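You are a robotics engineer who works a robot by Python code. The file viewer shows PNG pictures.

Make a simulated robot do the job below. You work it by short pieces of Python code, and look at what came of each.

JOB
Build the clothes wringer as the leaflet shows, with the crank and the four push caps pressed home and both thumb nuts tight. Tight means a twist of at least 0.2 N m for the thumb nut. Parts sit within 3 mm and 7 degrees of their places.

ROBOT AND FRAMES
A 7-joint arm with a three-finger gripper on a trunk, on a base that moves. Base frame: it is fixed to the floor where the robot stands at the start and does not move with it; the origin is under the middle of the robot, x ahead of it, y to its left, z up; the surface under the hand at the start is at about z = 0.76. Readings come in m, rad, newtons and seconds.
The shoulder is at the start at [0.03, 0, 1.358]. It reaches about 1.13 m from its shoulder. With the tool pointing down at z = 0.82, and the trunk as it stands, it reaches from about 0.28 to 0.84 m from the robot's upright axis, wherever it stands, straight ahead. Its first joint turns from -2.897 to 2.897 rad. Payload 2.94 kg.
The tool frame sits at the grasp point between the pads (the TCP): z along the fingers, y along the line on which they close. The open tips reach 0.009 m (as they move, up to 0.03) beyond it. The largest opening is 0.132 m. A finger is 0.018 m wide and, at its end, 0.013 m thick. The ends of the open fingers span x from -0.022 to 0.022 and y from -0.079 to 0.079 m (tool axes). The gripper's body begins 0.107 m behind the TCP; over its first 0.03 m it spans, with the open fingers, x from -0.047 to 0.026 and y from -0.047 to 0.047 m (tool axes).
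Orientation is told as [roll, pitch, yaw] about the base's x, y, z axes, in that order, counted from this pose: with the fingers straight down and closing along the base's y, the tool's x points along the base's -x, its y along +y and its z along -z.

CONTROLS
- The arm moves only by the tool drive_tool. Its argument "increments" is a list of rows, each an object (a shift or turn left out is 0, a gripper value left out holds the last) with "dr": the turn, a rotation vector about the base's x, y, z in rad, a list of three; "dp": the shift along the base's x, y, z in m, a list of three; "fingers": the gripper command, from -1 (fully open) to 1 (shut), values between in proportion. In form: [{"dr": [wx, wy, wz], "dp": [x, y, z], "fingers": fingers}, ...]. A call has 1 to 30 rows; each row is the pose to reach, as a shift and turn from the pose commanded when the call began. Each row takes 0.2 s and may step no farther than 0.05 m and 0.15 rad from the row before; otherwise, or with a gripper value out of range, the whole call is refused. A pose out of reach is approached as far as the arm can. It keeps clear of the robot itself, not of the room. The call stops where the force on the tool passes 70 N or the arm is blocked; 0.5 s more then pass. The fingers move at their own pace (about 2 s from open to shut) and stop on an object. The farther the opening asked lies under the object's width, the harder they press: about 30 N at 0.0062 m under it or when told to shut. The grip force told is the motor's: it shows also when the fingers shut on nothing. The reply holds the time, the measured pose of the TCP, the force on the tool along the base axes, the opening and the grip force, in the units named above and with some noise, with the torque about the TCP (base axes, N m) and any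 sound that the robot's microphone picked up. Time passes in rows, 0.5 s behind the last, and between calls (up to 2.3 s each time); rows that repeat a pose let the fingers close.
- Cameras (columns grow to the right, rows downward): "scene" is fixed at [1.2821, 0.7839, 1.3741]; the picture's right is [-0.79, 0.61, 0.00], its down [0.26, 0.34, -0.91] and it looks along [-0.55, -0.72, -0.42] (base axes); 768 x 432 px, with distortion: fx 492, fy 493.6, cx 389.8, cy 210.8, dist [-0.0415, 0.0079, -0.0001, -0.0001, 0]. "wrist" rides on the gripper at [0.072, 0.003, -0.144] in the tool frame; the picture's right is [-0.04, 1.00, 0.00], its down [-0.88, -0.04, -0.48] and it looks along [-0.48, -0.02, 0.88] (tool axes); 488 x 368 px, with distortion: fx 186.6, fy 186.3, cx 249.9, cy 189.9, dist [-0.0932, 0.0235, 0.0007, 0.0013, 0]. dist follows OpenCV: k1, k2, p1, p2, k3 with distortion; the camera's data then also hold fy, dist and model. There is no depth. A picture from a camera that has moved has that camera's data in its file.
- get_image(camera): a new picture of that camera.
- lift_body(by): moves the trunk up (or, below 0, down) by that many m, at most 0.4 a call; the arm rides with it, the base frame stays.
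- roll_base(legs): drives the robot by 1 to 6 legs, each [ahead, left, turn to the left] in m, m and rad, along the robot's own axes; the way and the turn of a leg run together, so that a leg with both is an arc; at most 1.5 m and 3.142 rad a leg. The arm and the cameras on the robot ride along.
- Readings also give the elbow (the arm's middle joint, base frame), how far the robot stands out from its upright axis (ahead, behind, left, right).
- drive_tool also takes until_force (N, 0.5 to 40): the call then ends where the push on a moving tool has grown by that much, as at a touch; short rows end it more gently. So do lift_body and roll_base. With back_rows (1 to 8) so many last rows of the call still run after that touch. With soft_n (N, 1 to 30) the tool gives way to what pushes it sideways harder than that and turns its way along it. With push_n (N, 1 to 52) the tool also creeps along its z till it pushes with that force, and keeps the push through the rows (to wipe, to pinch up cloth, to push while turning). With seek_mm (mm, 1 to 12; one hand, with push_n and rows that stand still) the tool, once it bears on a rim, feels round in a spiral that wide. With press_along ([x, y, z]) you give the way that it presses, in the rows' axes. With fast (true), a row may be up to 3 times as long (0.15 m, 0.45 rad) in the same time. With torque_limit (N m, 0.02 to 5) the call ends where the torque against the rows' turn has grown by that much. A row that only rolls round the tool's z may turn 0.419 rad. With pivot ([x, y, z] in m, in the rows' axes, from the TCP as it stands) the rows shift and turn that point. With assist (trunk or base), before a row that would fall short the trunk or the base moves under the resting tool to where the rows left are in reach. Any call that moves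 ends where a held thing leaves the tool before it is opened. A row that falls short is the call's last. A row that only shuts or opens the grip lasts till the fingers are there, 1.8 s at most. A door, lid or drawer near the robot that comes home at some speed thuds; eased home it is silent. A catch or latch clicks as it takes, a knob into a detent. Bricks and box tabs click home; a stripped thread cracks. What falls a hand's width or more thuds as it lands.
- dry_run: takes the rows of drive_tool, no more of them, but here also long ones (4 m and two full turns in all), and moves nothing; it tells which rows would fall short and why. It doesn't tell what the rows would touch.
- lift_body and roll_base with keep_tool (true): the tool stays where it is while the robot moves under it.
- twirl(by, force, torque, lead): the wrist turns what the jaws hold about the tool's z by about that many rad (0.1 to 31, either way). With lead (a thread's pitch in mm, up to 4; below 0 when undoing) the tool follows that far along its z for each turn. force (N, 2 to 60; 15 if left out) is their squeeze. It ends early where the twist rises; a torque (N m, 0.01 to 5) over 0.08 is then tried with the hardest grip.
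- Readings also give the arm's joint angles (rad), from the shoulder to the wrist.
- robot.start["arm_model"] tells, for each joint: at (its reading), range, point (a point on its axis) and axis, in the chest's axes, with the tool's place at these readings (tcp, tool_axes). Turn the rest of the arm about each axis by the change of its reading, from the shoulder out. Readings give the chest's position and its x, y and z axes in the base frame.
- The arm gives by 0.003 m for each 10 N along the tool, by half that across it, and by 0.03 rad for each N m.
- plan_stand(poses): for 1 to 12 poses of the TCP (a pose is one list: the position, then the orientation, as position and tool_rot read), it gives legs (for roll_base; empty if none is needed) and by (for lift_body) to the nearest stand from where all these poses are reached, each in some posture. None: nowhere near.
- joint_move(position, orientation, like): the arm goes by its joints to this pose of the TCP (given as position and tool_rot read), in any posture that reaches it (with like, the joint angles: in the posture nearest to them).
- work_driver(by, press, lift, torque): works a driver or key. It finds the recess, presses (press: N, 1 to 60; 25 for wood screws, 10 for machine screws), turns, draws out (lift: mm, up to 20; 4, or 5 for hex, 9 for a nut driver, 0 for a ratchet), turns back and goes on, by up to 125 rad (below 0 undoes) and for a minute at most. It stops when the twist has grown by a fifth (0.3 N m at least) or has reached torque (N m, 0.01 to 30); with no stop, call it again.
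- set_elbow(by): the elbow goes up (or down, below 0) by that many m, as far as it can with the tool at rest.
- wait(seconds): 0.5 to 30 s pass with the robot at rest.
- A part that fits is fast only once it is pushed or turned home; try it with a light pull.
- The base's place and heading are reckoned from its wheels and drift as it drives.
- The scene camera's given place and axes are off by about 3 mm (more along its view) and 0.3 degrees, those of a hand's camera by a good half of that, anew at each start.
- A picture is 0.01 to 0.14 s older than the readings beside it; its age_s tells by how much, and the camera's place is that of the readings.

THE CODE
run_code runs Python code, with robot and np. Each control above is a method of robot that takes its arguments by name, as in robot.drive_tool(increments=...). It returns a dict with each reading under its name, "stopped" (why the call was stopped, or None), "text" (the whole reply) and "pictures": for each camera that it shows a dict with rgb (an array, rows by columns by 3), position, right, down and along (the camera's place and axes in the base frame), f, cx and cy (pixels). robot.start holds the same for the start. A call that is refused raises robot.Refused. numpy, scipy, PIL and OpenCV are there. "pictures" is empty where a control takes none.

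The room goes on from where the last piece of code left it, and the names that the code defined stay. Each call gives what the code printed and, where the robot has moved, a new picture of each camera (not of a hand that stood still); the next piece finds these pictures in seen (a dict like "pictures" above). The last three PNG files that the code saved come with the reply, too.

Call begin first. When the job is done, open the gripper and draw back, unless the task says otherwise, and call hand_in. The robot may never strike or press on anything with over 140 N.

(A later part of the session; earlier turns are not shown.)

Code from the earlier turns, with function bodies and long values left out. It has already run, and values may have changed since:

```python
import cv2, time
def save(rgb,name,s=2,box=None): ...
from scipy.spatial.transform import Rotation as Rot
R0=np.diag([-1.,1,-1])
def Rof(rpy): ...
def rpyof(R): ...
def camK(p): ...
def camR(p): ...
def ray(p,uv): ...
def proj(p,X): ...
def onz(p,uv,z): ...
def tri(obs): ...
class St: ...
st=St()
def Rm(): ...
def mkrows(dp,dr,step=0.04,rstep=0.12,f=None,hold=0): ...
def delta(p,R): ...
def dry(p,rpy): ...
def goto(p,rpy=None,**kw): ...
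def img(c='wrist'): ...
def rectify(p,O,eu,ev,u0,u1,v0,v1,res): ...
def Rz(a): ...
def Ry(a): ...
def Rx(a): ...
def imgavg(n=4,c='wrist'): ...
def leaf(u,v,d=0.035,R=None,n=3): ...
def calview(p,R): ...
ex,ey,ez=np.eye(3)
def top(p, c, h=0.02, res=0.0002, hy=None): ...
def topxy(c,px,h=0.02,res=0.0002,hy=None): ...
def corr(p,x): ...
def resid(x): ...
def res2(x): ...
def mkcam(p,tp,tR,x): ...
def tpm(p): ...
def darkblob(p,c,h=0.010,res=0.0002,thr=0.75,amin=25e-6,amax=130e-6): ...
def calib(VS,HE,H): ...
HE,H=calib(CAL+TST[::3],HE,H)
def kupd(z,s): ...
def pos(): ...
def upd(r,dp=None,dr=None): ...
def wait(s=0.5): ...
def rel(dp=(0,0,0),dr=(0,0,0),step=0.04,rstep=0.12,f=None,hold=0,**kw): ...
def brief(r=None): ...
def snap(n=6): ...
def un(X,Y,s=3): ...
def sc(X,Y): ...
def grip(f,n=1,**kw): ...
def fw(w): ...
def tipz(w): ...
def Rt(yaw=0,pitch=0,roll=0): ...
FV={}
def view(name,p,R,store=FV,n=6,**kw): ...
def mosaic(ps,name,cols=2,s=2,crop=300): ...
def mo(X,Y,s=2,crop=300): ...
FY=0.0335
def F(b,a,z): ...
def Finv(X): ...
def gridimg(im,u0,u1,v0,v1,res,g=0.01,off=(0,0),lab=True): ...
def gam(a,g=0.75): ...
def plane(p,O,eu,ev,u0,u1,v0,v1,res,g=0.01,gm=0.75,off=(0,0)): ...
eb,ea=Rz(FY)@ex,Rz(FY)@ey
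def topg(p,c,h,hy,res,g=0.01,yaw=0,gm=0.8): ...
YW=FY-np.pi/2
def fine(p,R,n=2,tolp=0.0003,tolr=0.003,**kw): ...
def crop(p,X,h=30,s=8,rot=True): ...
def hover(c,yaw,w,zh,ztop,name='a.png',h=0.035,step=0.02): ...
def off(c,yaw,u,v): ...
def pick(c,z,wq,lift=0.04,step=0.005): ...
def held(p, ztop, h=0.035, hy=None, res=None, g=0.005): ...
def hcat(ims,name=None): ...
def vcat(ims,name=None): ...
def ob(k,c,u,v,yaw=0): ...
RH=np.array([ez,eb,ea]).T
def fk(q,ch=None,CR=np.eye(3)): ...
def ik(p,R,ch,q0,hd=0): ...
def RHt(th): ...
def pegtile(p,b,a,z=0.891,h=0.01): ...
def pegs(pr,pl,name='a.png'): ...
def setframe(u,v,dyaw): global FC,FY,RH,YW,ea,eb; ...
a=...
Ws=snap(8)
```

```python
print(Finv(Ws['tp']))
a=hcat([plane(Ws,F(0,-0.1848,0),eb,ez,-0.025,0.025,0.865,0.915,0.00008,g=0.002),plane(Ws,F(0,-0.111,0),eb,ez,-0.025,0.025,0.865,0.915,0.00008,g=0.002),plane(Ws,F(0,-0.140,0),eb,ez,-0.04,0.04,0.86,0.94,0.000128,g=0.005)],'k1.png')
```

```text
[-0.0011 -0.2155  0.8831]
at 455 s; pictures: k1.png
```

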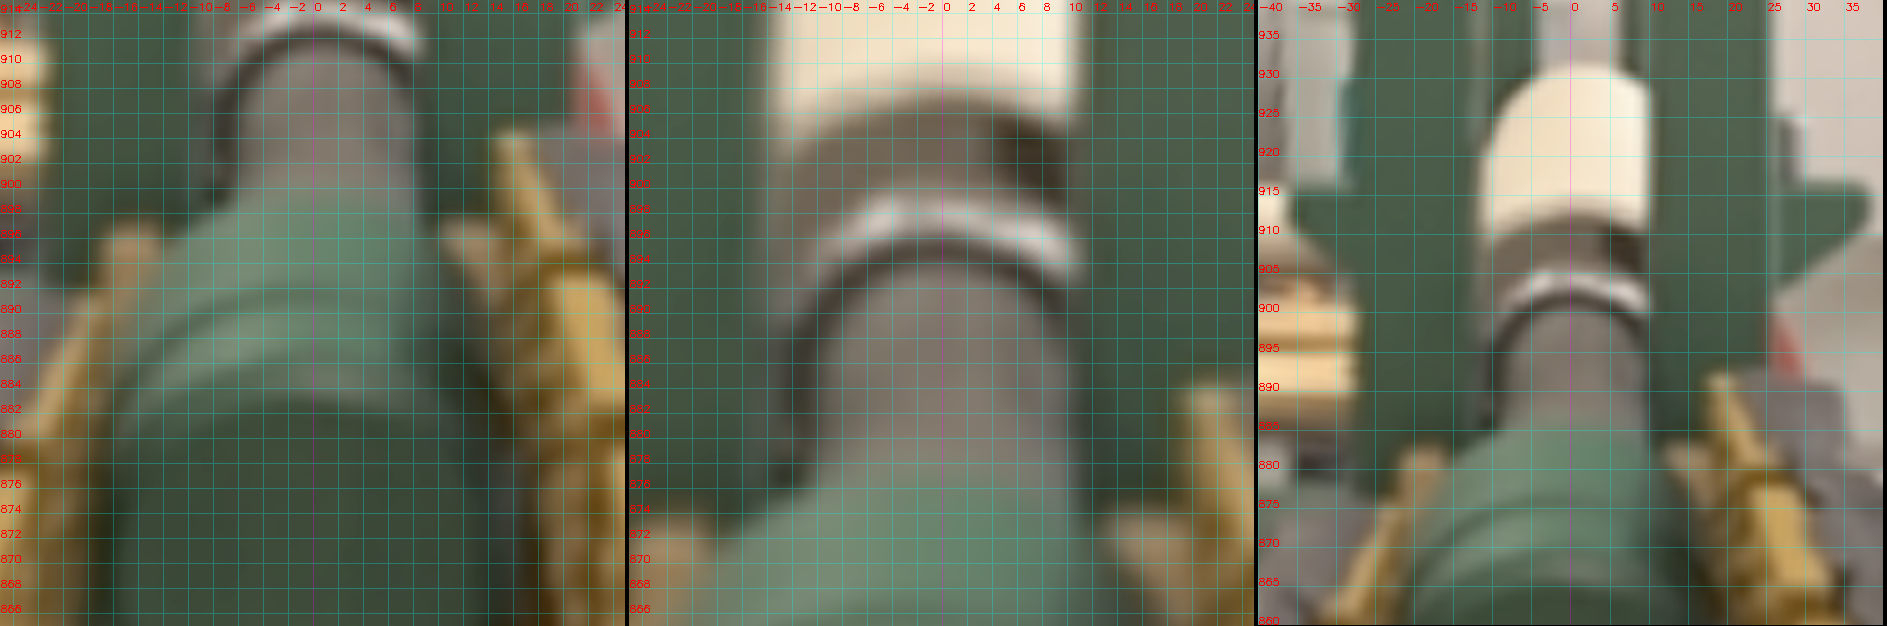

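```python
rel(-0.003*ea,hold=1); rel(0.0017*ez+0.0003*eb,hold=2); print(Finv(pos()))
rel(0.024*ea,step=0.001,until_force=6); brief(); print(Finv(pos()))
Ws=snap(8); print(Finv(pos())); save(Ws['rgb'][100:230,180:320],'k2.png',6)
```

```text
[-0.0007 -0.2188  0.8853]
  >> stopped in row 8: the force on the tool changed by as much as was asked; the commanded pose now lies on the row's line, as far along as the tool got
t 458.4 p [ 0.785  -0.4461  0.8857] rot [-0.952, 1.563, -2.502] F [0.2, -1.6, -5.0] T [-0.11, 0.05, -0.04] w 0.0311 gf 28.9 q [0.48, 1.34, 0.38, 0.82, 1.14, 1.85, 0.54]
[ 0.0004 -0.2147  0.8857]
[ 0.0009 -0.2142  0.8856]
at 458 s; pictures: scene, wrist, k2.png
```

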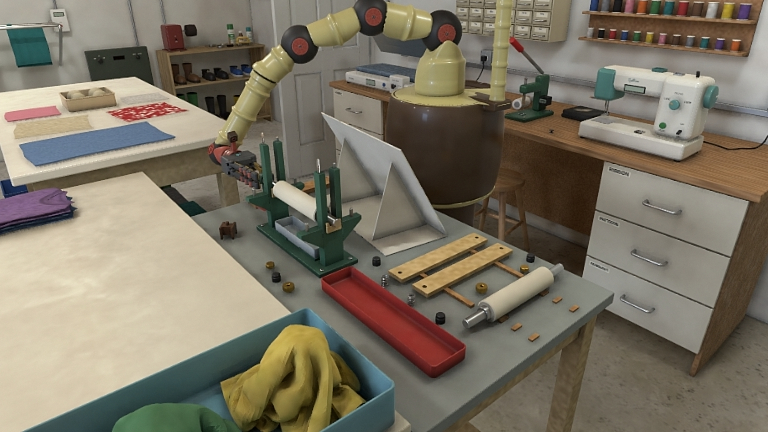

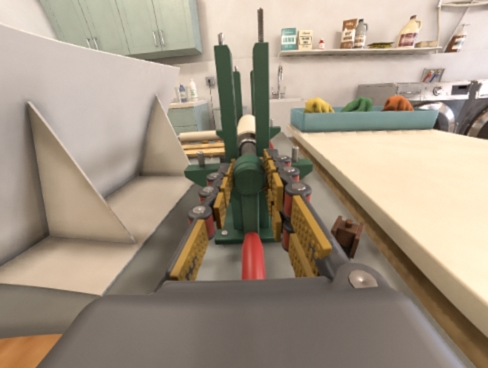

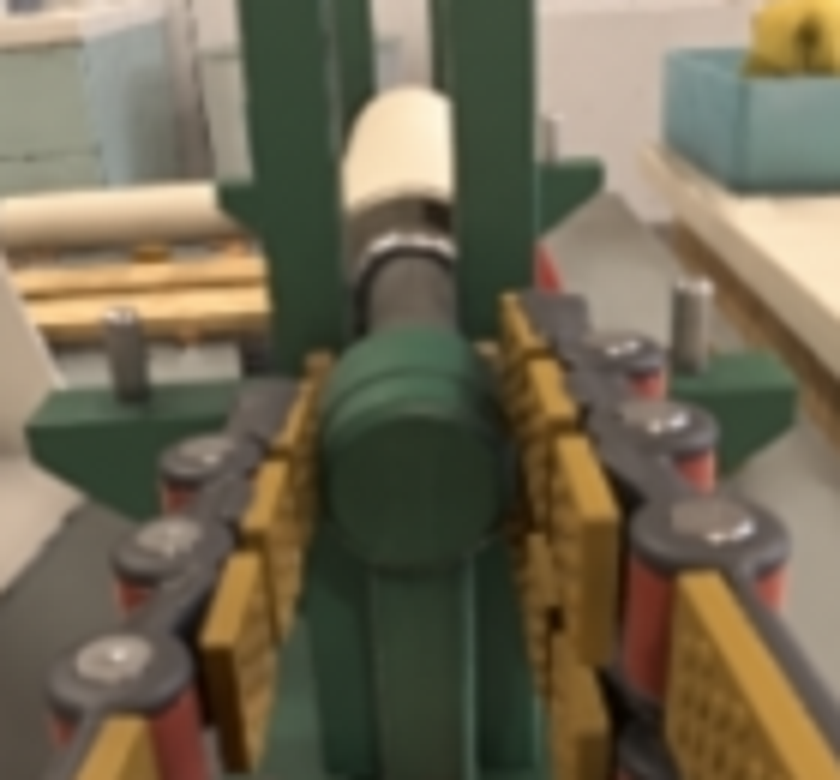

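```python
def rawF(r=None):
    r=r or st.r; return np.array(r.get('mean force',r['wrist_force']))
rel(-0.0005*ez,hold=3); print(rawF())
for i in range(14):
    r=rel(0.002*ea,step=0.001,hold=3); f_=rawF()@Rz(FY); print((Finv(r['position'])*1000).round(1),f_.round(1),r['wrist_torque'],r['gripper_width'])
    if r['stopped'] or np.abs(f_).max()>26: break
Ws=snap(8); save(Ws['rgb'][100:230,180:320],'k2.png',6)
```

```text
[-0.18 -0.94 -4.68]
[   0.4 -214.7  885.5] [-0.5 -4.9 -3.2] [-0.13, 0.0, 0.02] 0.0311
[   1.1 -213.6  886.1] [ 0.3 -6.4 -3.8] [-0.15, 0.0, -0.03] 0.0311
[  -0.4 -212.8  885.2] [ 0.2 -8.8 -3.4] [-0.19, -0.01, -0.01] 0.0311
[   0.3 -205.9  884.5] [ 0.5  0.5 -2.9] [-0.04, 0.0, -0.02] 0.0311
[  -0.8 -205.5  884.8] [ 0.6 -0.1 -1.7] [-0.02, 0.02, 0.0] 0.0311
[   0.2 -203.   884.8] [-0.6 -1.  -3.9] [-0.07, 0.0, -0.01] 0.0311
  >> heard: snap
[  -0.5 -200.6  884.5] [ 1.5 -0.5 -2.8] [-0.01, -0.02, -0.14] 0.0311
[  -0.9 -200.5  884.7] [ 0.6 -3.6 -4.9] [-0.07, -0.02, -0.17] 0.0311
[  -0.3 -200.3  884.6] [-0.4 -8.3 -3.8] [-0.06, 0.03, -0.09] 0.0311
[  -0.2 -200.2  884.7] [ -0.3 -12.2  -4.4] [-0.11, 0.03, -0.02] 0.0311
[   0.1 -200.1  885. ] [ -0.1 -15.7  -4.9] [-0.12, -0.05, -0.03] 0.0311
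[  -0.7 -198.2  885.8] [  0.2 -18.5  -5.2] [-0.13, 0.01, -0.06] 0.0311
[  -0.6 -194.1  884.7] [  0.3 -14.7  -3.2] [-0.11, 0.02, -0.09] 0.0311
[  -0.5 -194.   884.7] [ -0.1 -18.   -3.6] [-0.07, 0.09, -0.07] 0.0311
at 475 s; pictures: scene, wrist, k2.png
```

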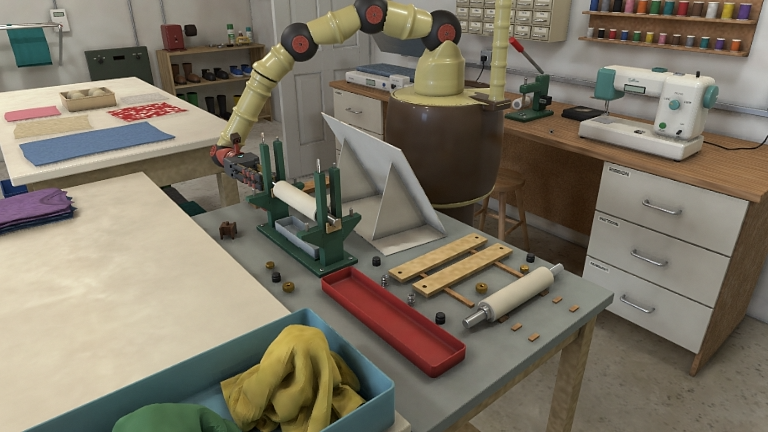

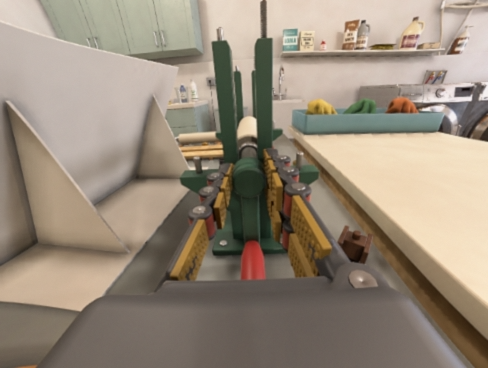

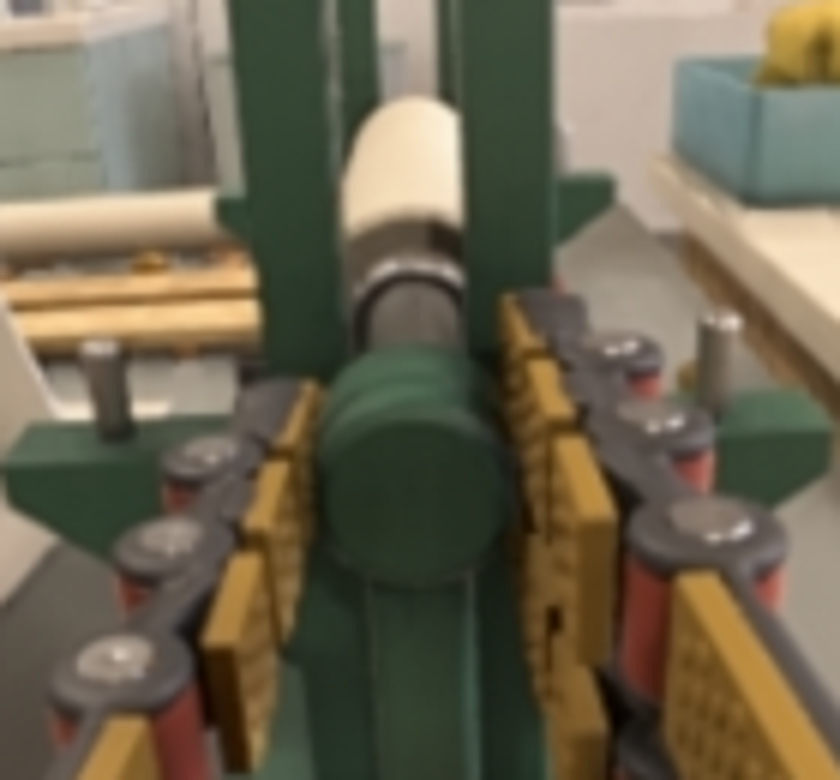

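```python
for i in range(12):
    r=rel(-0.0015*ea,step=0.001,hold=3); f_=rawF()@Rz(FY); print((Finv(r['position'])*1000).round(1),f_.round(1),r['wrist_torque'],r['gripper_width'])
    if r['stopped'] or f_[1]>5.5: break
Ws=snap(8); save(Ws['rgb'][100:230,180:320],'k2.png',6)
```

```text
[  -0.5 -194.1  884.7] [ -0.1 -16.2  -3.8] [-0.11, 0.03, -0.09] 0.0311
[  -0.7 -194.1  884.7] [  0.5 -13.1  -3.4] [-0.09, 0.02, -0.07] 0.0311
[  -0.8 -194.2  884.7] [ 0.8 -9.8 -3. ] [-0.13, 0.02, -0.1] 0.0311
[  -0.9 -194.3  884.6] [ 0.8 -7.4 -2.3] [-0.1, -0.02, -0.16] 0.0311
[  -1.1 -194.3  884.6] [ 1.  -3.6 -1.6] [-0.1, -0.01, -0.17] 0.0311
[  -0.8 -194.5  884.5] [-0.5  0.3 -0.9] [-0.09, 0.02, -0.15] 0.0311
[  -0.8 -195.5  884.4] [ 1.2  3.4 -0.5] [-0.06, 0.0, -0.17] 0.0311
[  -0.4 -197.2  885.9] [ 0.6  4.6 -0.4] [-0.03, -0.01, -0.12] 0.0311
[  -0.3 -197.5  885.9] [ 0.2  5.3 -0.6] [-0.09, -0.02, -0.13] 0.0311
[  -0.8 -199.4  885. ] [ 0.3  6.3 -0.8] [-0.09, -0.01, -0.09] 0.0311
at 486 s; pictures: scene, wrist, k2.png
```

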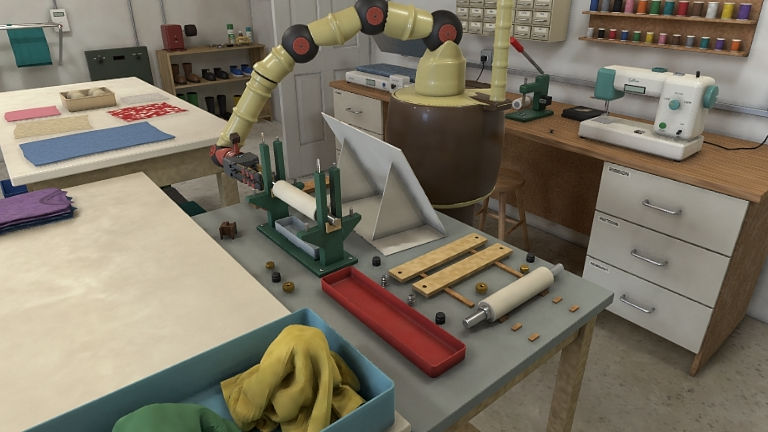

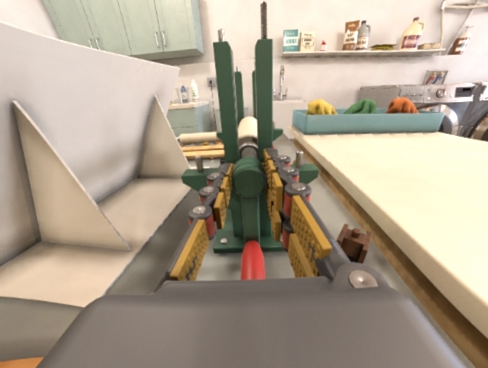

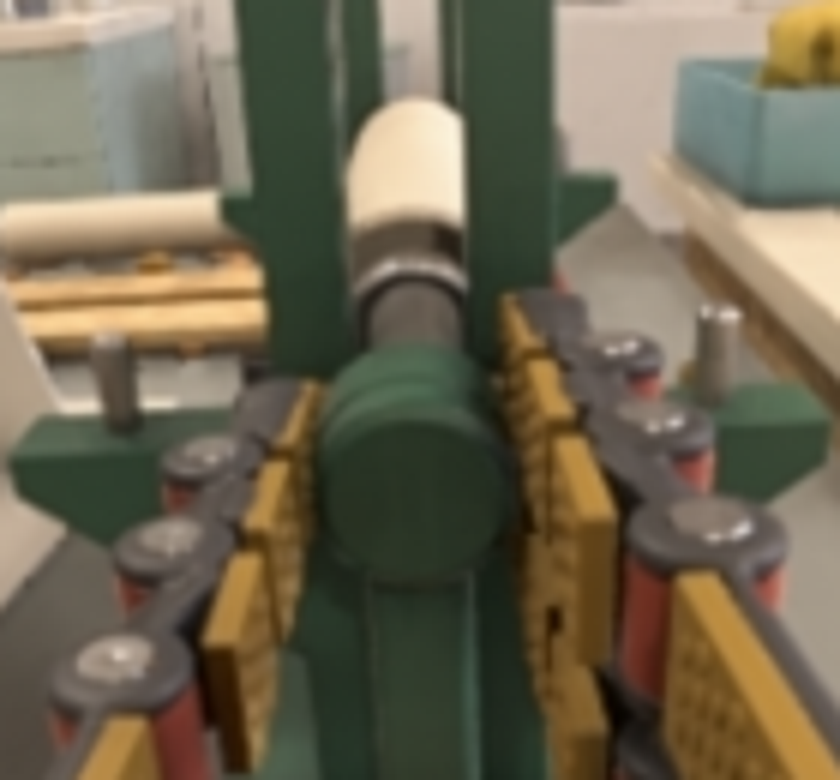

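```python
for d in [0.003,0.002,0.0015,-0.002]:
    r=rel(d*ea,step=0.001,hold=3); f_=rawF()@Rz(FY); print((Finv(r['position'])*1000).round(1),f_.round(1),r['wrist_torque'],r['gripper_width'])
grip(fw(0.055),3); brief()
rel(-0.05*ea,step=0.008,until_force=4,hold=2); brief()
Ws=snap(8); save(Ws['rgb'][80:290,150:350],'k2.png',4.5)
```

```text
[  -1.  -199.5  885. ] [ 0.7  0.2 -1.2] [-0.02, -0.03, -0.07] 0.0311
[  -0.4 -197.   885.6] [ 0.1 -2.5 -3.3] [-0.08, 0.0, -0.03] 0.0311
[  -0.4 -196.6  885.5] [ 0.7 -3.7 -3. ] [-0.09, 0.01, -0.06] 0.0311
[  -0.6 -196.5  885.4] [ 0.4 -1.2 -1.8] [-0.08, 0.01, -0.08] 0.0311
t 491.6 p [ 0.7835 -0.4288  0.8855] rot [-3.083, 1.564, 1.659] F [-0.03, 0.16, -0.57] T [0.01, 0.0, 0.01] w 0.0547 gf 0.1 q [0.46, 1.32, 0.4, 0.84, 1.15, 1.84, 0.52]
t 494.2 p [ 0.7845 -0.4785  0.8855] rot [-3.08, 1.566, 1.664] F [-0.16, -0.18, 0.15] T [-0.01, -0.01, 0.0] w 0.0547 gf 0.2 q [0.52, 1.4, 0.34, 0.76, 1.11, 1.9, 0.57]
at 494 s; pictures: scene, wrist, k2.png
```

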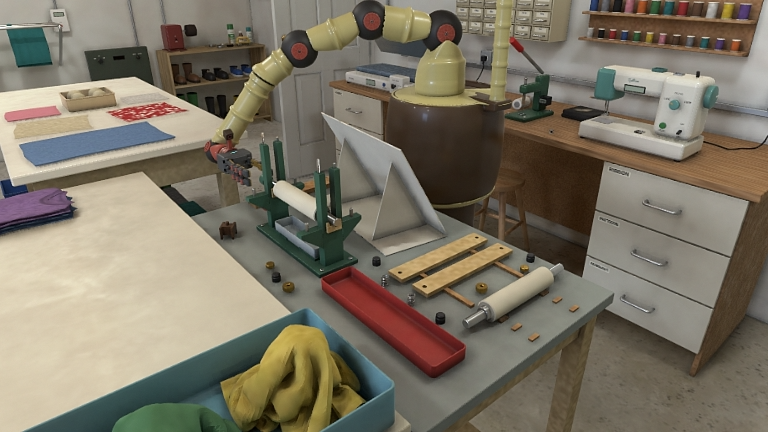

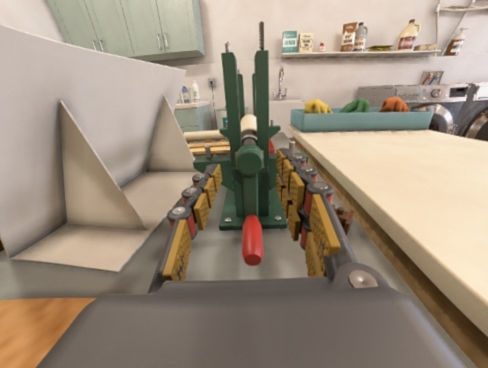

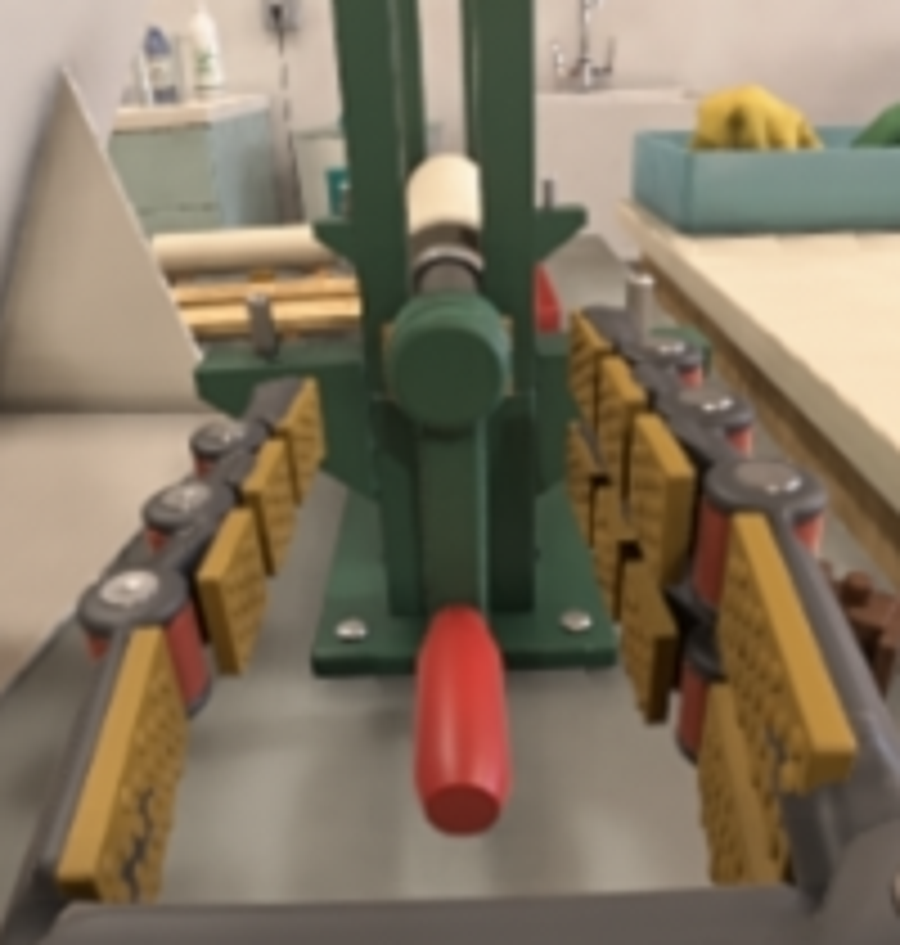

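```python
goto(F(0,-0.28,0.94),RH,step=0.02); goto([0.82,-0.53,1.04],Rt(YW),rstep=0.1,step=0.02); goto([0.83,-0.45,1.08],Rt(FY),f=-1)
view('g0',F(0.071,-0.165,1.06),Rt(FY)); view('g1',F(0.071,0.105,1.06),Rt(FY))
a=vcat([topg(FV['g1'],F(0,0.1,0.885),0.04,0.1,0.00015,g=0.01,yaw=FY),topg(FV['g0'],F(0,-0.16,0.885),0.04,0.1,0.00015,g=0.01,yaw=FY)],'k1.png')
```

```text
t 504.6 p [ 0.8539 -0.3951  1.0597] rot [0.001, 0.004, 0.028] F [0.23, 0.35, -0.26] T [-0.03, 0.03, -0.01] w 0.1319 gf 0.0 q [0.01, 0.52, 0.39, 1.24, 0.0, 0.98, -0.04]
t 506.9 p [ 0.8475 -0.1248  1.0607] rot [-0.001, 0.001, 0.026] F [-0.05, 0.56, 0.55] T [-0.02, 0.03, -0.01] w 0.1319 gf 0.1 q [-0.37, 0.63, 0.34, 1.11, 0.0, 1.04, 0.34]
at 507 s; pictures: scene, wrist, k1.png
```

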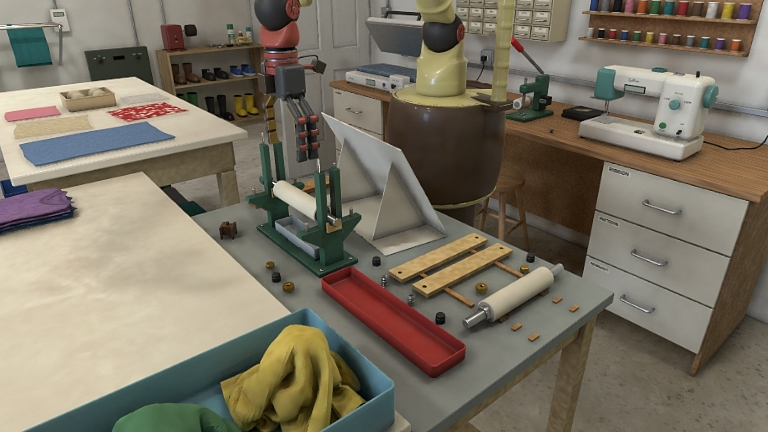

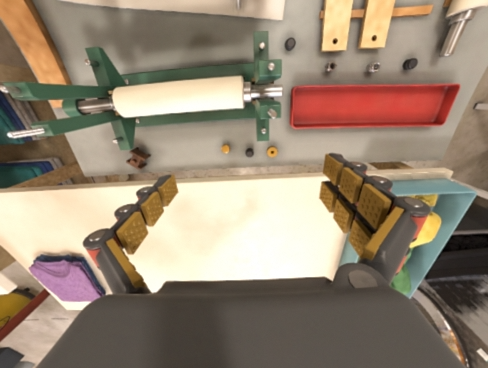

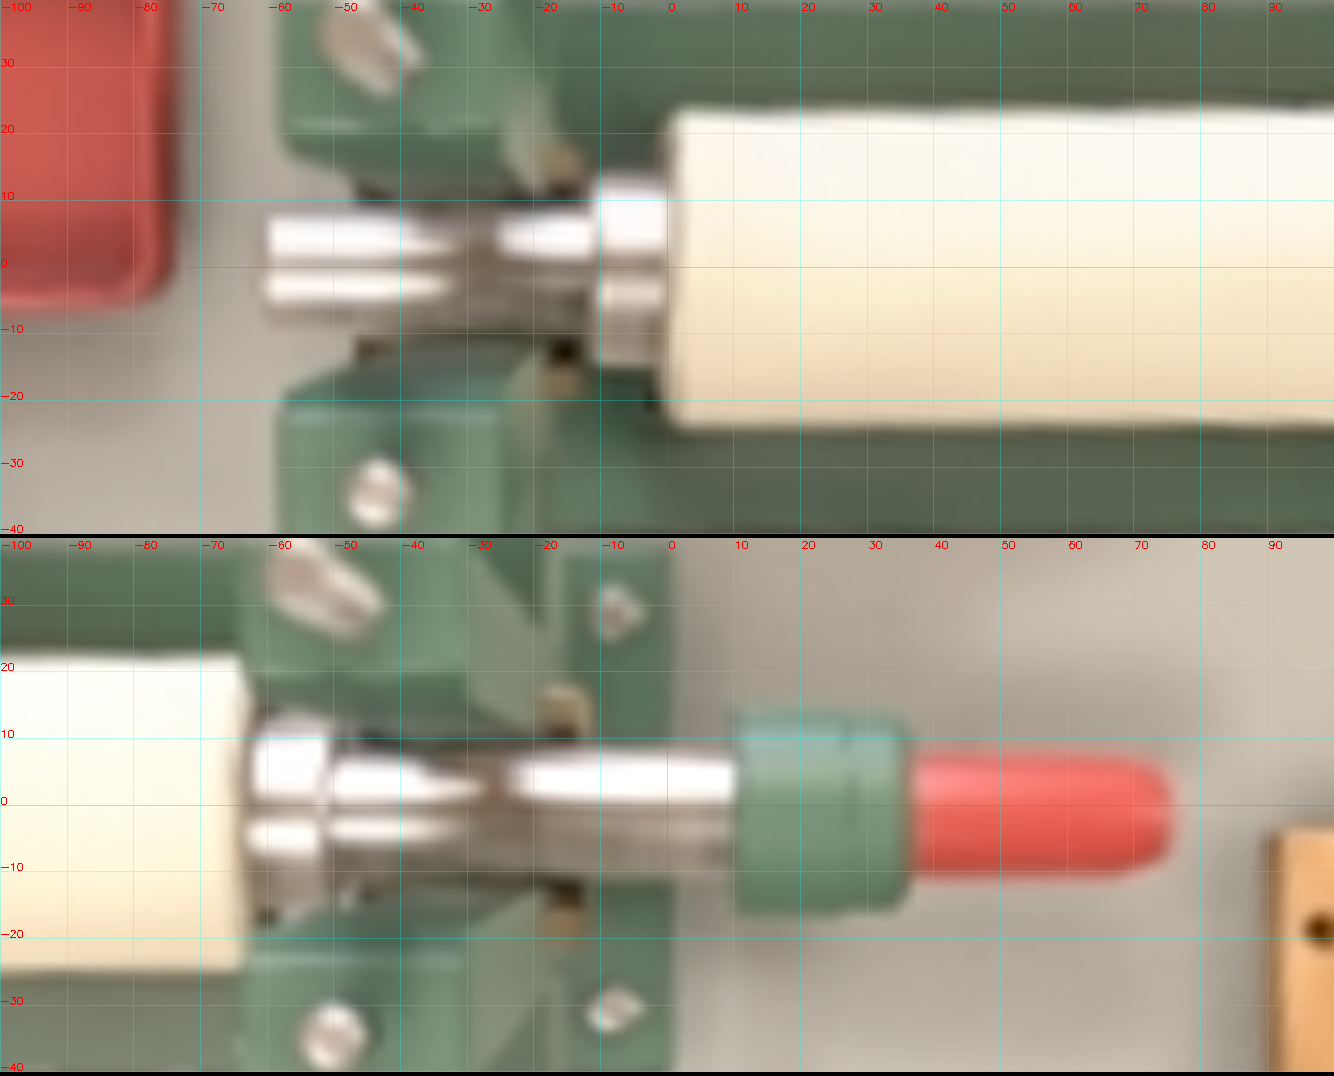

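```python
goto([0.75,-0.38,1.10],Rt(FY))
r=upd(robot.lift_body(by=0.10)); r=upd(robot.roll_base(legs=[[0.0,0.25,0],[0.03,0.07,0.013]])); print(r['stopped'],r['robot x, y, heading'],r['chest position'])
view('e1',F(0.052,0.127,1.07),Rt(FY)); view('e0',F(0.052,-0.133,1.07),Rt(FY))
pegs(FV['e0'],FV['e1'],'k1.png')
```

```text
None [0.1744, -0.0648, 0.002] [0.1774, -0.0621, 1.33]
t 516.2 p [ 0.8243 -0.1011  1.0674] rot [-0.001, 0.003, 0.029] F [0.24, -0.11, -0.31] T [-0.02, -0.01, 0.02] w 0.1319 gf 0.1 q [0.06, 0.46, 0.53, 1.41, -0.0, 0.73, -0.09]
t 519.3 p [ 0.8348 -0.3635  1.0704] rot [0.001, 0.003, 0.029] F [-0.19, -0.31, 0.34] T [0.04, 0.02, -0.02] w 0.1319 gf 0.0 q [0.44, 0.64, 0.44, 1.19, 0.0, 0.87, -0.47]
at 519 s; pictures: scene, wrist, k1.png
```

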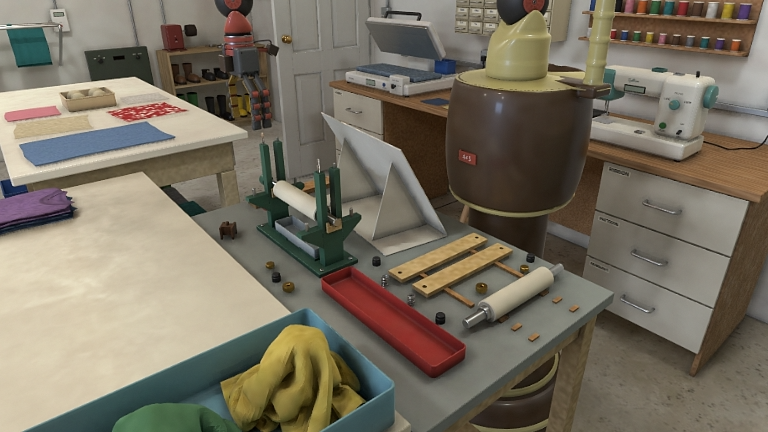

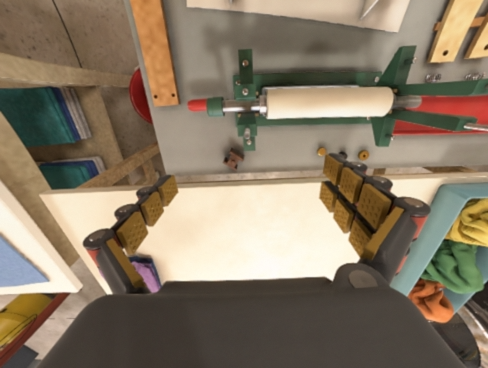

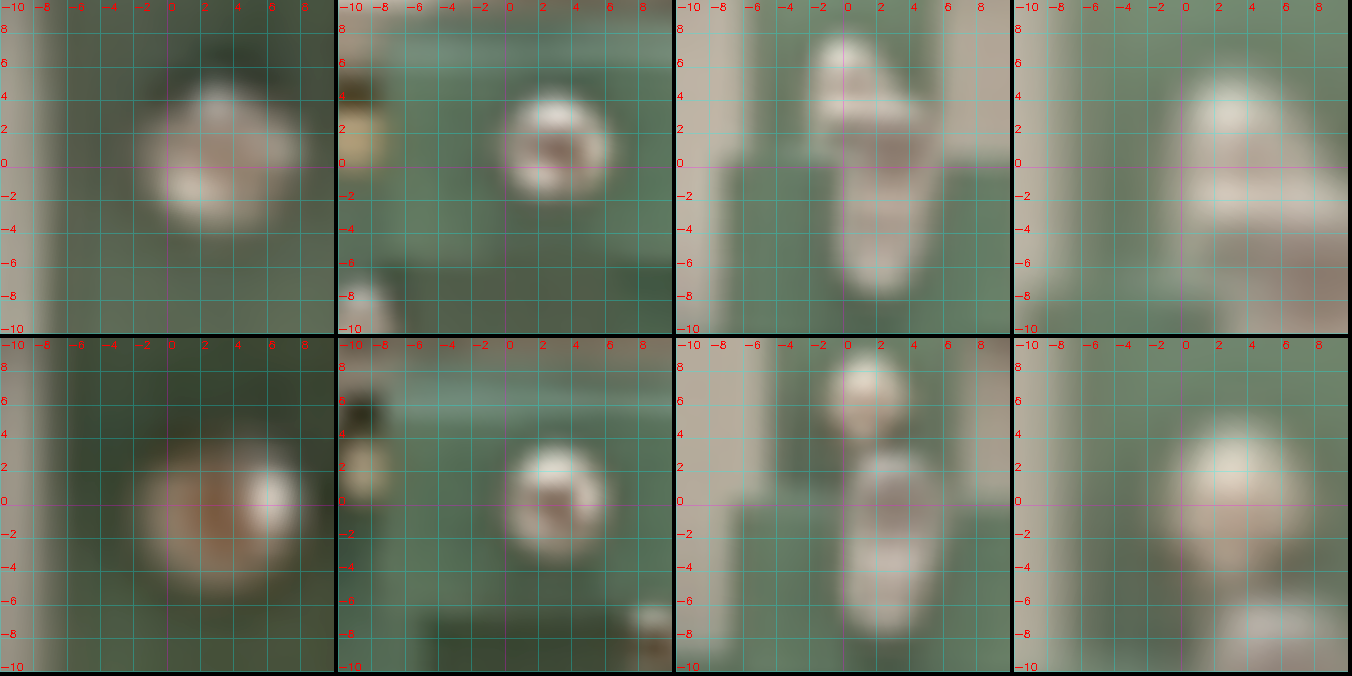

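```python
setframe(3.1,0.6,-0.003)
goto([0.76,0.0,1.12],Rt(FY)); goto([0.62,0.115,1.05],Rt(FY),f=fw(0.058))
view('b0',[0.72,0.10,0.88],Rt(FY)); view('b1',[0.49,0.10,0.88],Rt(FY))
HB=[]
for h,k in zip(H,['b1','b1','b0','b0']):
    b,a=darkblob(FV[k],h+[0,-0.004,0],h=0.012,thr=0.7); print(b); HB.append(b[0])
for i in (0,1): d=HB[i+2]-HB[i]; print((HB[i+2]+HB[i])/2,np.linalg.norm(d),np.arctan2(d[1],d[0]))
a=hcat([topg(FV[k],h,0.03,0.035,0.0001,g=0.005,yaw=FY) for h,k in zip([HB[1],HB[3]],['b1','b0'])],'k1.png')
```

```text
[ 0.7791 -0.2346  0.    ] 0.025500000000000002
t 526.5 p [0.7199 0.1005 0.8812] rot [0.003, 0.004, 0.03] F [0.21, 0.36, 0.06] T [-0.01, -0.01, 0.02] w 0.0578 gf 0.1 q [-0.3, 0.6, 0.74, 1.44, 0.01, 0.36, 0.26]
t 529.3 p [0.4907 0.0997 0.8788] rot [0.0, -0.005, 0.022] F [-0.48, 0.17, 0.13] T [-0.02, -0.01, 0.01] w 0.0578 gf 0.2 q [-0.51, 0.24, 1.0, 1.88, 0.02, 0.0, 0.48]
(array([0.4283, 0.0326, 0.7784]), np.float64(0.009321258849143045))
(array([0.4221, 0.1086, 0.7783]), np.float64(0.009518598951702619))
(array([0.6875, 0.0399, 0.7779]), np.float64(0.009351261515560934))
(array([0.6815, 0.1156, 0.7777]), np.float64(0.009531965899661057))
[0.5579 0.0362 0.7782] 0.2593046421160499 0.02799625254947228
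[0.5518 0.1121 0.778 ] 0.25954487994475733 0.02696691323278018
at 529 s; pictures: scene, wrist, k1.png
```

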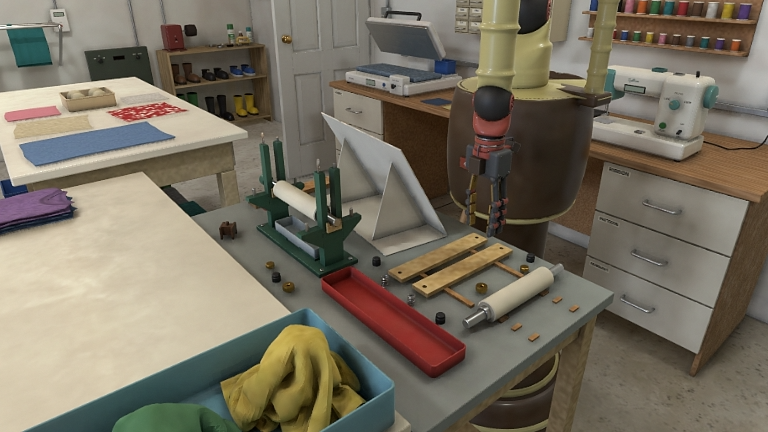

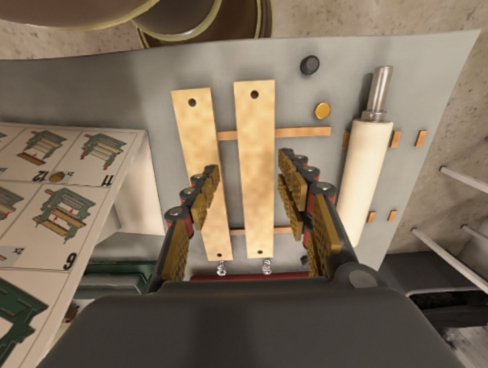

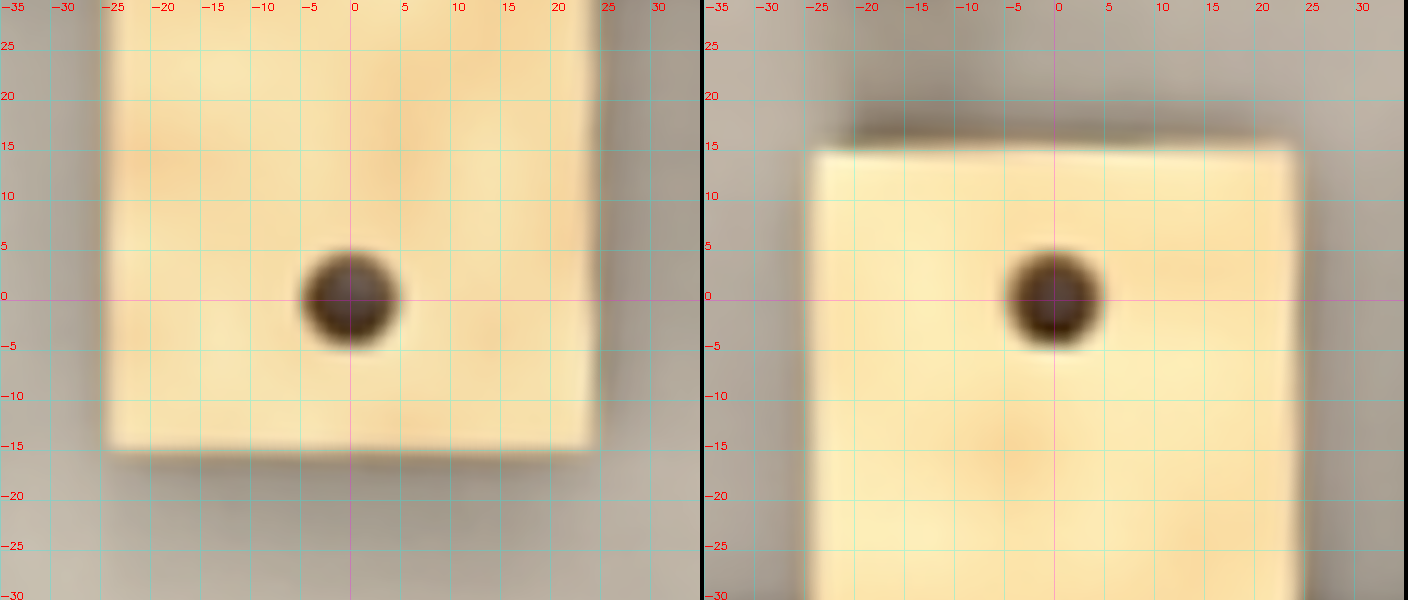

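```python
cD=(HB[1]+HB[3])/2; yD=0.0275; cD=off(cD,yD,0,-12)
goto(cD+[0,0,0.83],Rt(yD),step=0.02); fine(cD+[0,0,0.83],Rt(yD)); w=snap(); brief()
b,a=darkblob(w,HB[1],h=0.012,thr=0.7); print(b[0]-HB[1])
w=pick(cD,0.7998,0.042,lift=0.03)
def holes_in_hand(w,pts,ztop,thr=0.7,h=0.010):
    # pts: expected tool-frame (x,y); returns measured tool-frame points
    out=[];t=[]
    for x,y in pts:
        X=w['tp']+w['tR']@np.array([x,y,st.zg-ztop]); b,a=darkblob(w,X,h=h,thr=thr,amin=10e-6); t.append(a.astype(np.uint8))
        out.append(None if b is None else w['tR'].T@(b[0]-w['tp'])); print(out[-1],None if b is None else b[1])
    return out,t
if w is not None:
    hh,t=holes_in_hand(w,[(0.118,0),(-0.142,0)],0.778)
    a=hcat([held(w,0.778,h=0.17,hy=0.04,res=0.0003,g=0.01)]+[cv2.resize(x,None,fx=3,fy=3) for x in t],'k1.png')
```

```text
t 532.1 p [0.5398 0.1113 0.83  ] rot [0.002, 0.001, 0.031] F [0.19, -0.3, -0.29] T [0.04, 0.01, -0.02] w 0.0578 gf 0.1 q [-0.48, 0.41, 1.0, 1.68, 0.07, 0.04, 0.38]
[-0.      0.0002  0.    ]
t 534.4 p [0.5403 0.1119 0.7997] rot [0.002, 0.001, 0.03] F [-0.6, 0.6, -0.2] T [-0.01, 0.0, 0.0] w 0.0578 gf 0.1 q [-0.48, 0.46, 1.05, 1.6, 0.1, 0.02, 0.35]
t 536.2 p [0.5403 0.1118 0.7999] rot [0.0, 0.004, 0.029] F [0.19, 0.1, -0.03] T [-0.01, -0.02, 0.02] w 0.0481 gf 23.5 q [-0.48, 0.48, 1.03, 1.62, 0.09, 0.02, 0.36]
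t 537.3 p [0.5401 0.1119 0.8299] rot [-0.002, 0.004, 0.029] F [0.19, -0.32, -0.54] T [0.01, 0.04, 0.0] w 0.0481 gf 23.2 q [-0.48, 0.43, 0.98, 1.7, 0.03, 0.04, 0.42]
[0.1174 0.0006 0.0219] 0.009531965899661057
[-0.1432 -0.0003  0.0219] 0.009015742483894092
at 537 s; pictures: scene, wrist, k1.png
```

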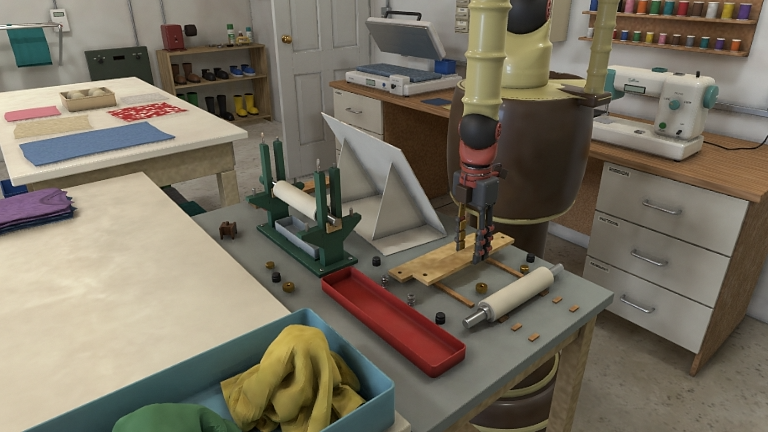

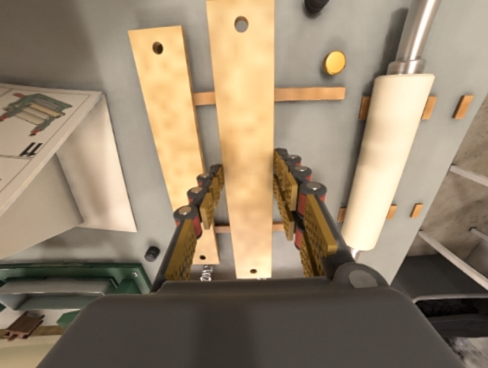

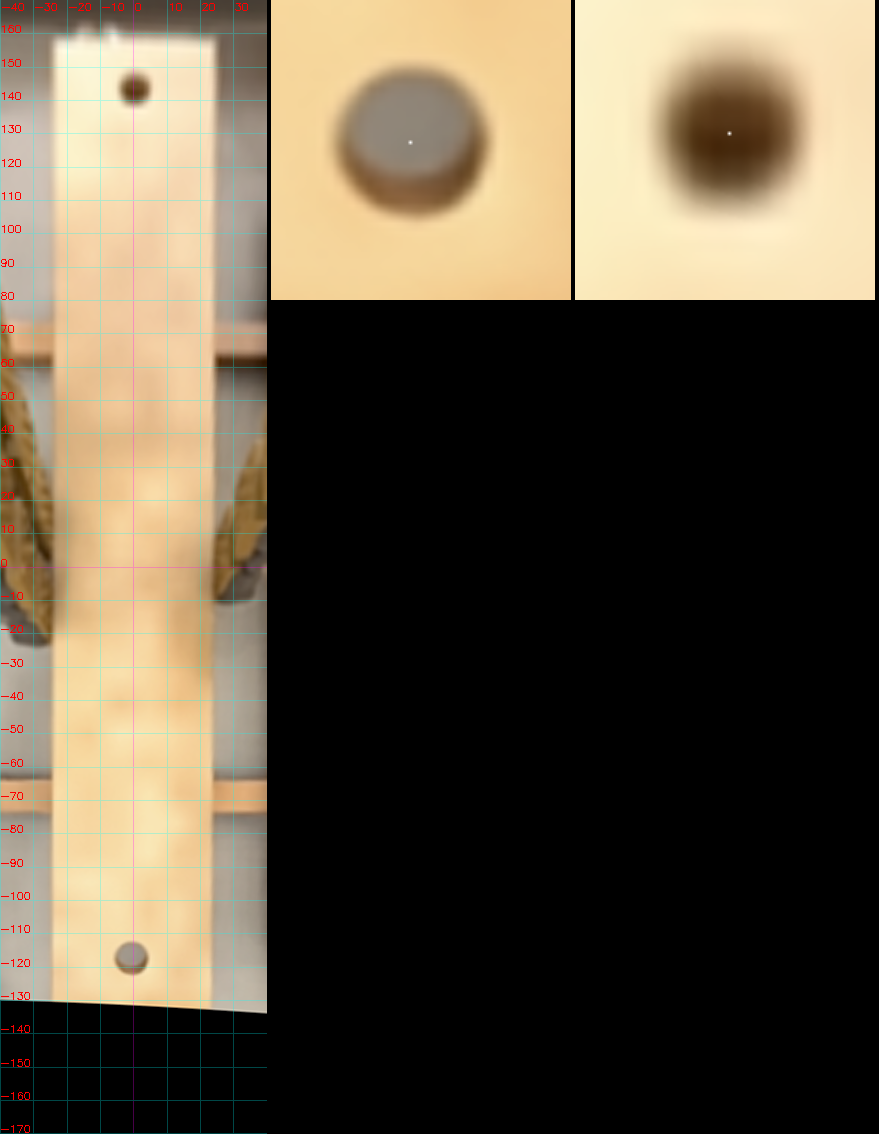

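```python
def pose2(P1,P2,Q1,Q2,wt=0.5):
    # tool-frame points onto world xy targets, tool upright
    a=R0@P1;b=R0@P2
    yaw=np.arctan2(*(Q2-Q1)[1::-1])-np.arctan2(*(b-a)[1::-1]); yaw=(yaw+np.pi)%(2*np.pi)-np.pi
    p=(Q1*wt+Q2*(1-wt))-Rz(yaw)@(a*wt+b*(1-wt)); p[2]=0
    return p,yaw
hh[1][0]=hh[0][0]-0.26
pT,yT=pose2(hh[0],hh[1],F(0.06,0.13,0),F(0.06,-0.13,0)); print(pT,yT)
dzb=st.zg-0.768   # TCP above board's underside
goto([0.58,0.15,0.95],step=0.03); goto([0.68,0.15,1.10],step=0.03); goto([0.80,-0.02,1.10],Rt(yT),step=0.03); goto(pT+0.036*eb+[0,0,1.10],Rt(yT),step=0.03)
goto(pT+0.036*eb+[0,0,0.96],Rt(yT),step=0.02,until_force=5); fine(pT+0.036*eb+[0,0,0.897+dzb],Rt(yT),step=0.01); w=snap(10); brief()
h2,t=holes_in_hand(w,[(0.118,0),(-0.142,0)],0.778)
a=hcat([pegtile(w,0.06,0.13,h=0.015),pegtile(w,0.06,-0.13,h=0.015)],'k1.png')
```

```text
[ 0.8386 -0.2205  0.    ] -1.5418162469416579
t 556.1 p [ 0.875  -0.22    0.9292] rot [-0.005, -0.003, -1.537] F [0.16, 0.35, -0.79] T [0.01, 0.04, -0.03] w 0.0481 gf 23.5 q [0.23, 0.78, 0.52, 1.13, -0.0, 0.71, 1.32]
[0.1177 0.0008 0.0219] 0.009427201081048095
[-0.1433 -0.0001  0.0219] 0.009542645976848289
at 556 s; pictures: scene, wrist, k1.png
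```

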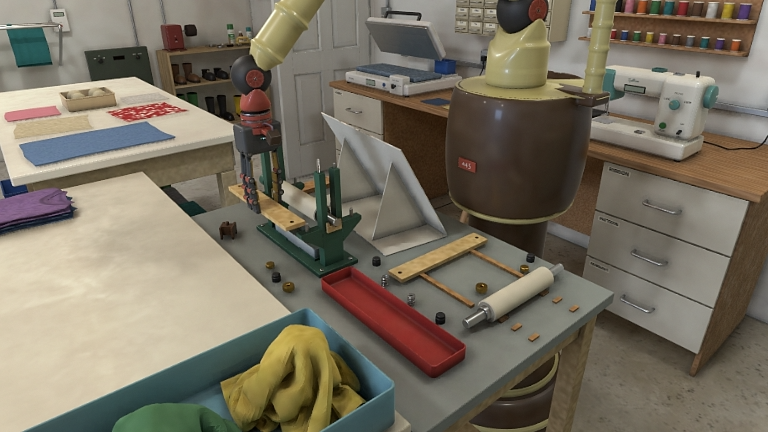

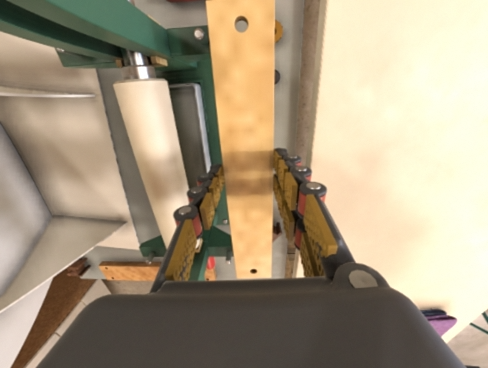

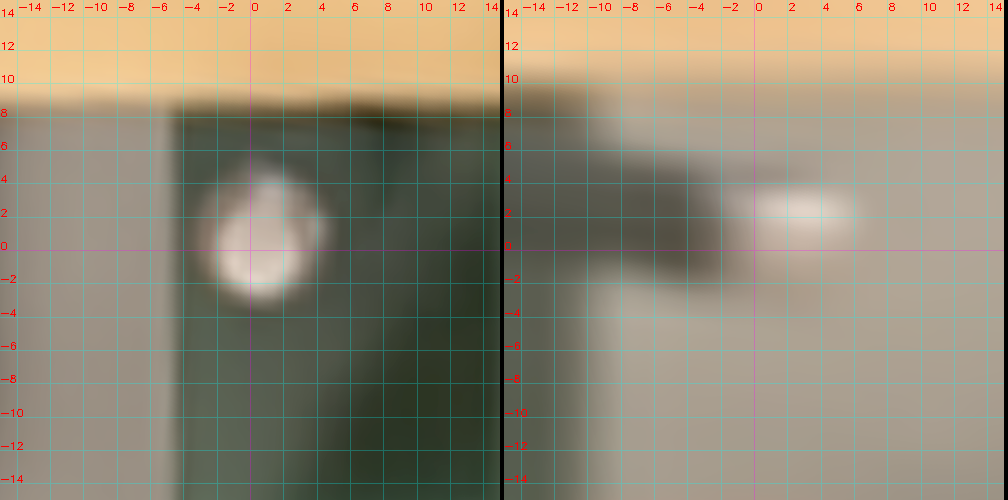

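```python
def rot_fix(R,tol=0.002,n=4,gain=1.0):
    for i in range(n):
        dr=Rot.from_matrix(R@Rm().T).as_rotvec()
        if np.abs(dr).max()<=tol: break
        rel([0,0,0],dr*gain,hold=2)
    return Rot.from_matrix(R@Rm().T).as_rotvec()
h2[1][0]=h2[0][0]-0.26
pT,yT=pose2(h2[0],h2[1],F(0.0607,0.1294,0),F(0.0605,-0.1306,0)); print(pT,yT)
dp,dr=delta(pT+[0,0,0.897+dzb],Rt(yT)); rel(dp,dr,step=0.01,hold=2); print(rot_fix(Rt(yT))); w=snap(8); brief()
a=hcat([topg(w,F(0.06,0.13,pos()[2]-st.zg+0.778),0.012,0.012,0.00005,g=0.002,yaw=FY),pegtile(w,0.06,0.13,h=0.012)],'k1.png')
print(pos()-pT)
```

```text
[ 0.839  -0.2214  0.    ] -1.5426174026736819
[-0.0021  0.0029  0.0034]
t 560.9 p [ 0.8384 -0.2212  0.9282] rot [0.003, 0.002, -1.546] F [-0.1, -0.22, -0.91] T [-0.01, 0.01, 0.01] w 0.0481 gf 22.9 q [0.25, 0.7, 0.58, 1.23, 0.0, 0.63, 1.3]
[-0.0006  0.0002  0.9282]
at 561 s; pictures: scene, wrist, k1.png
```

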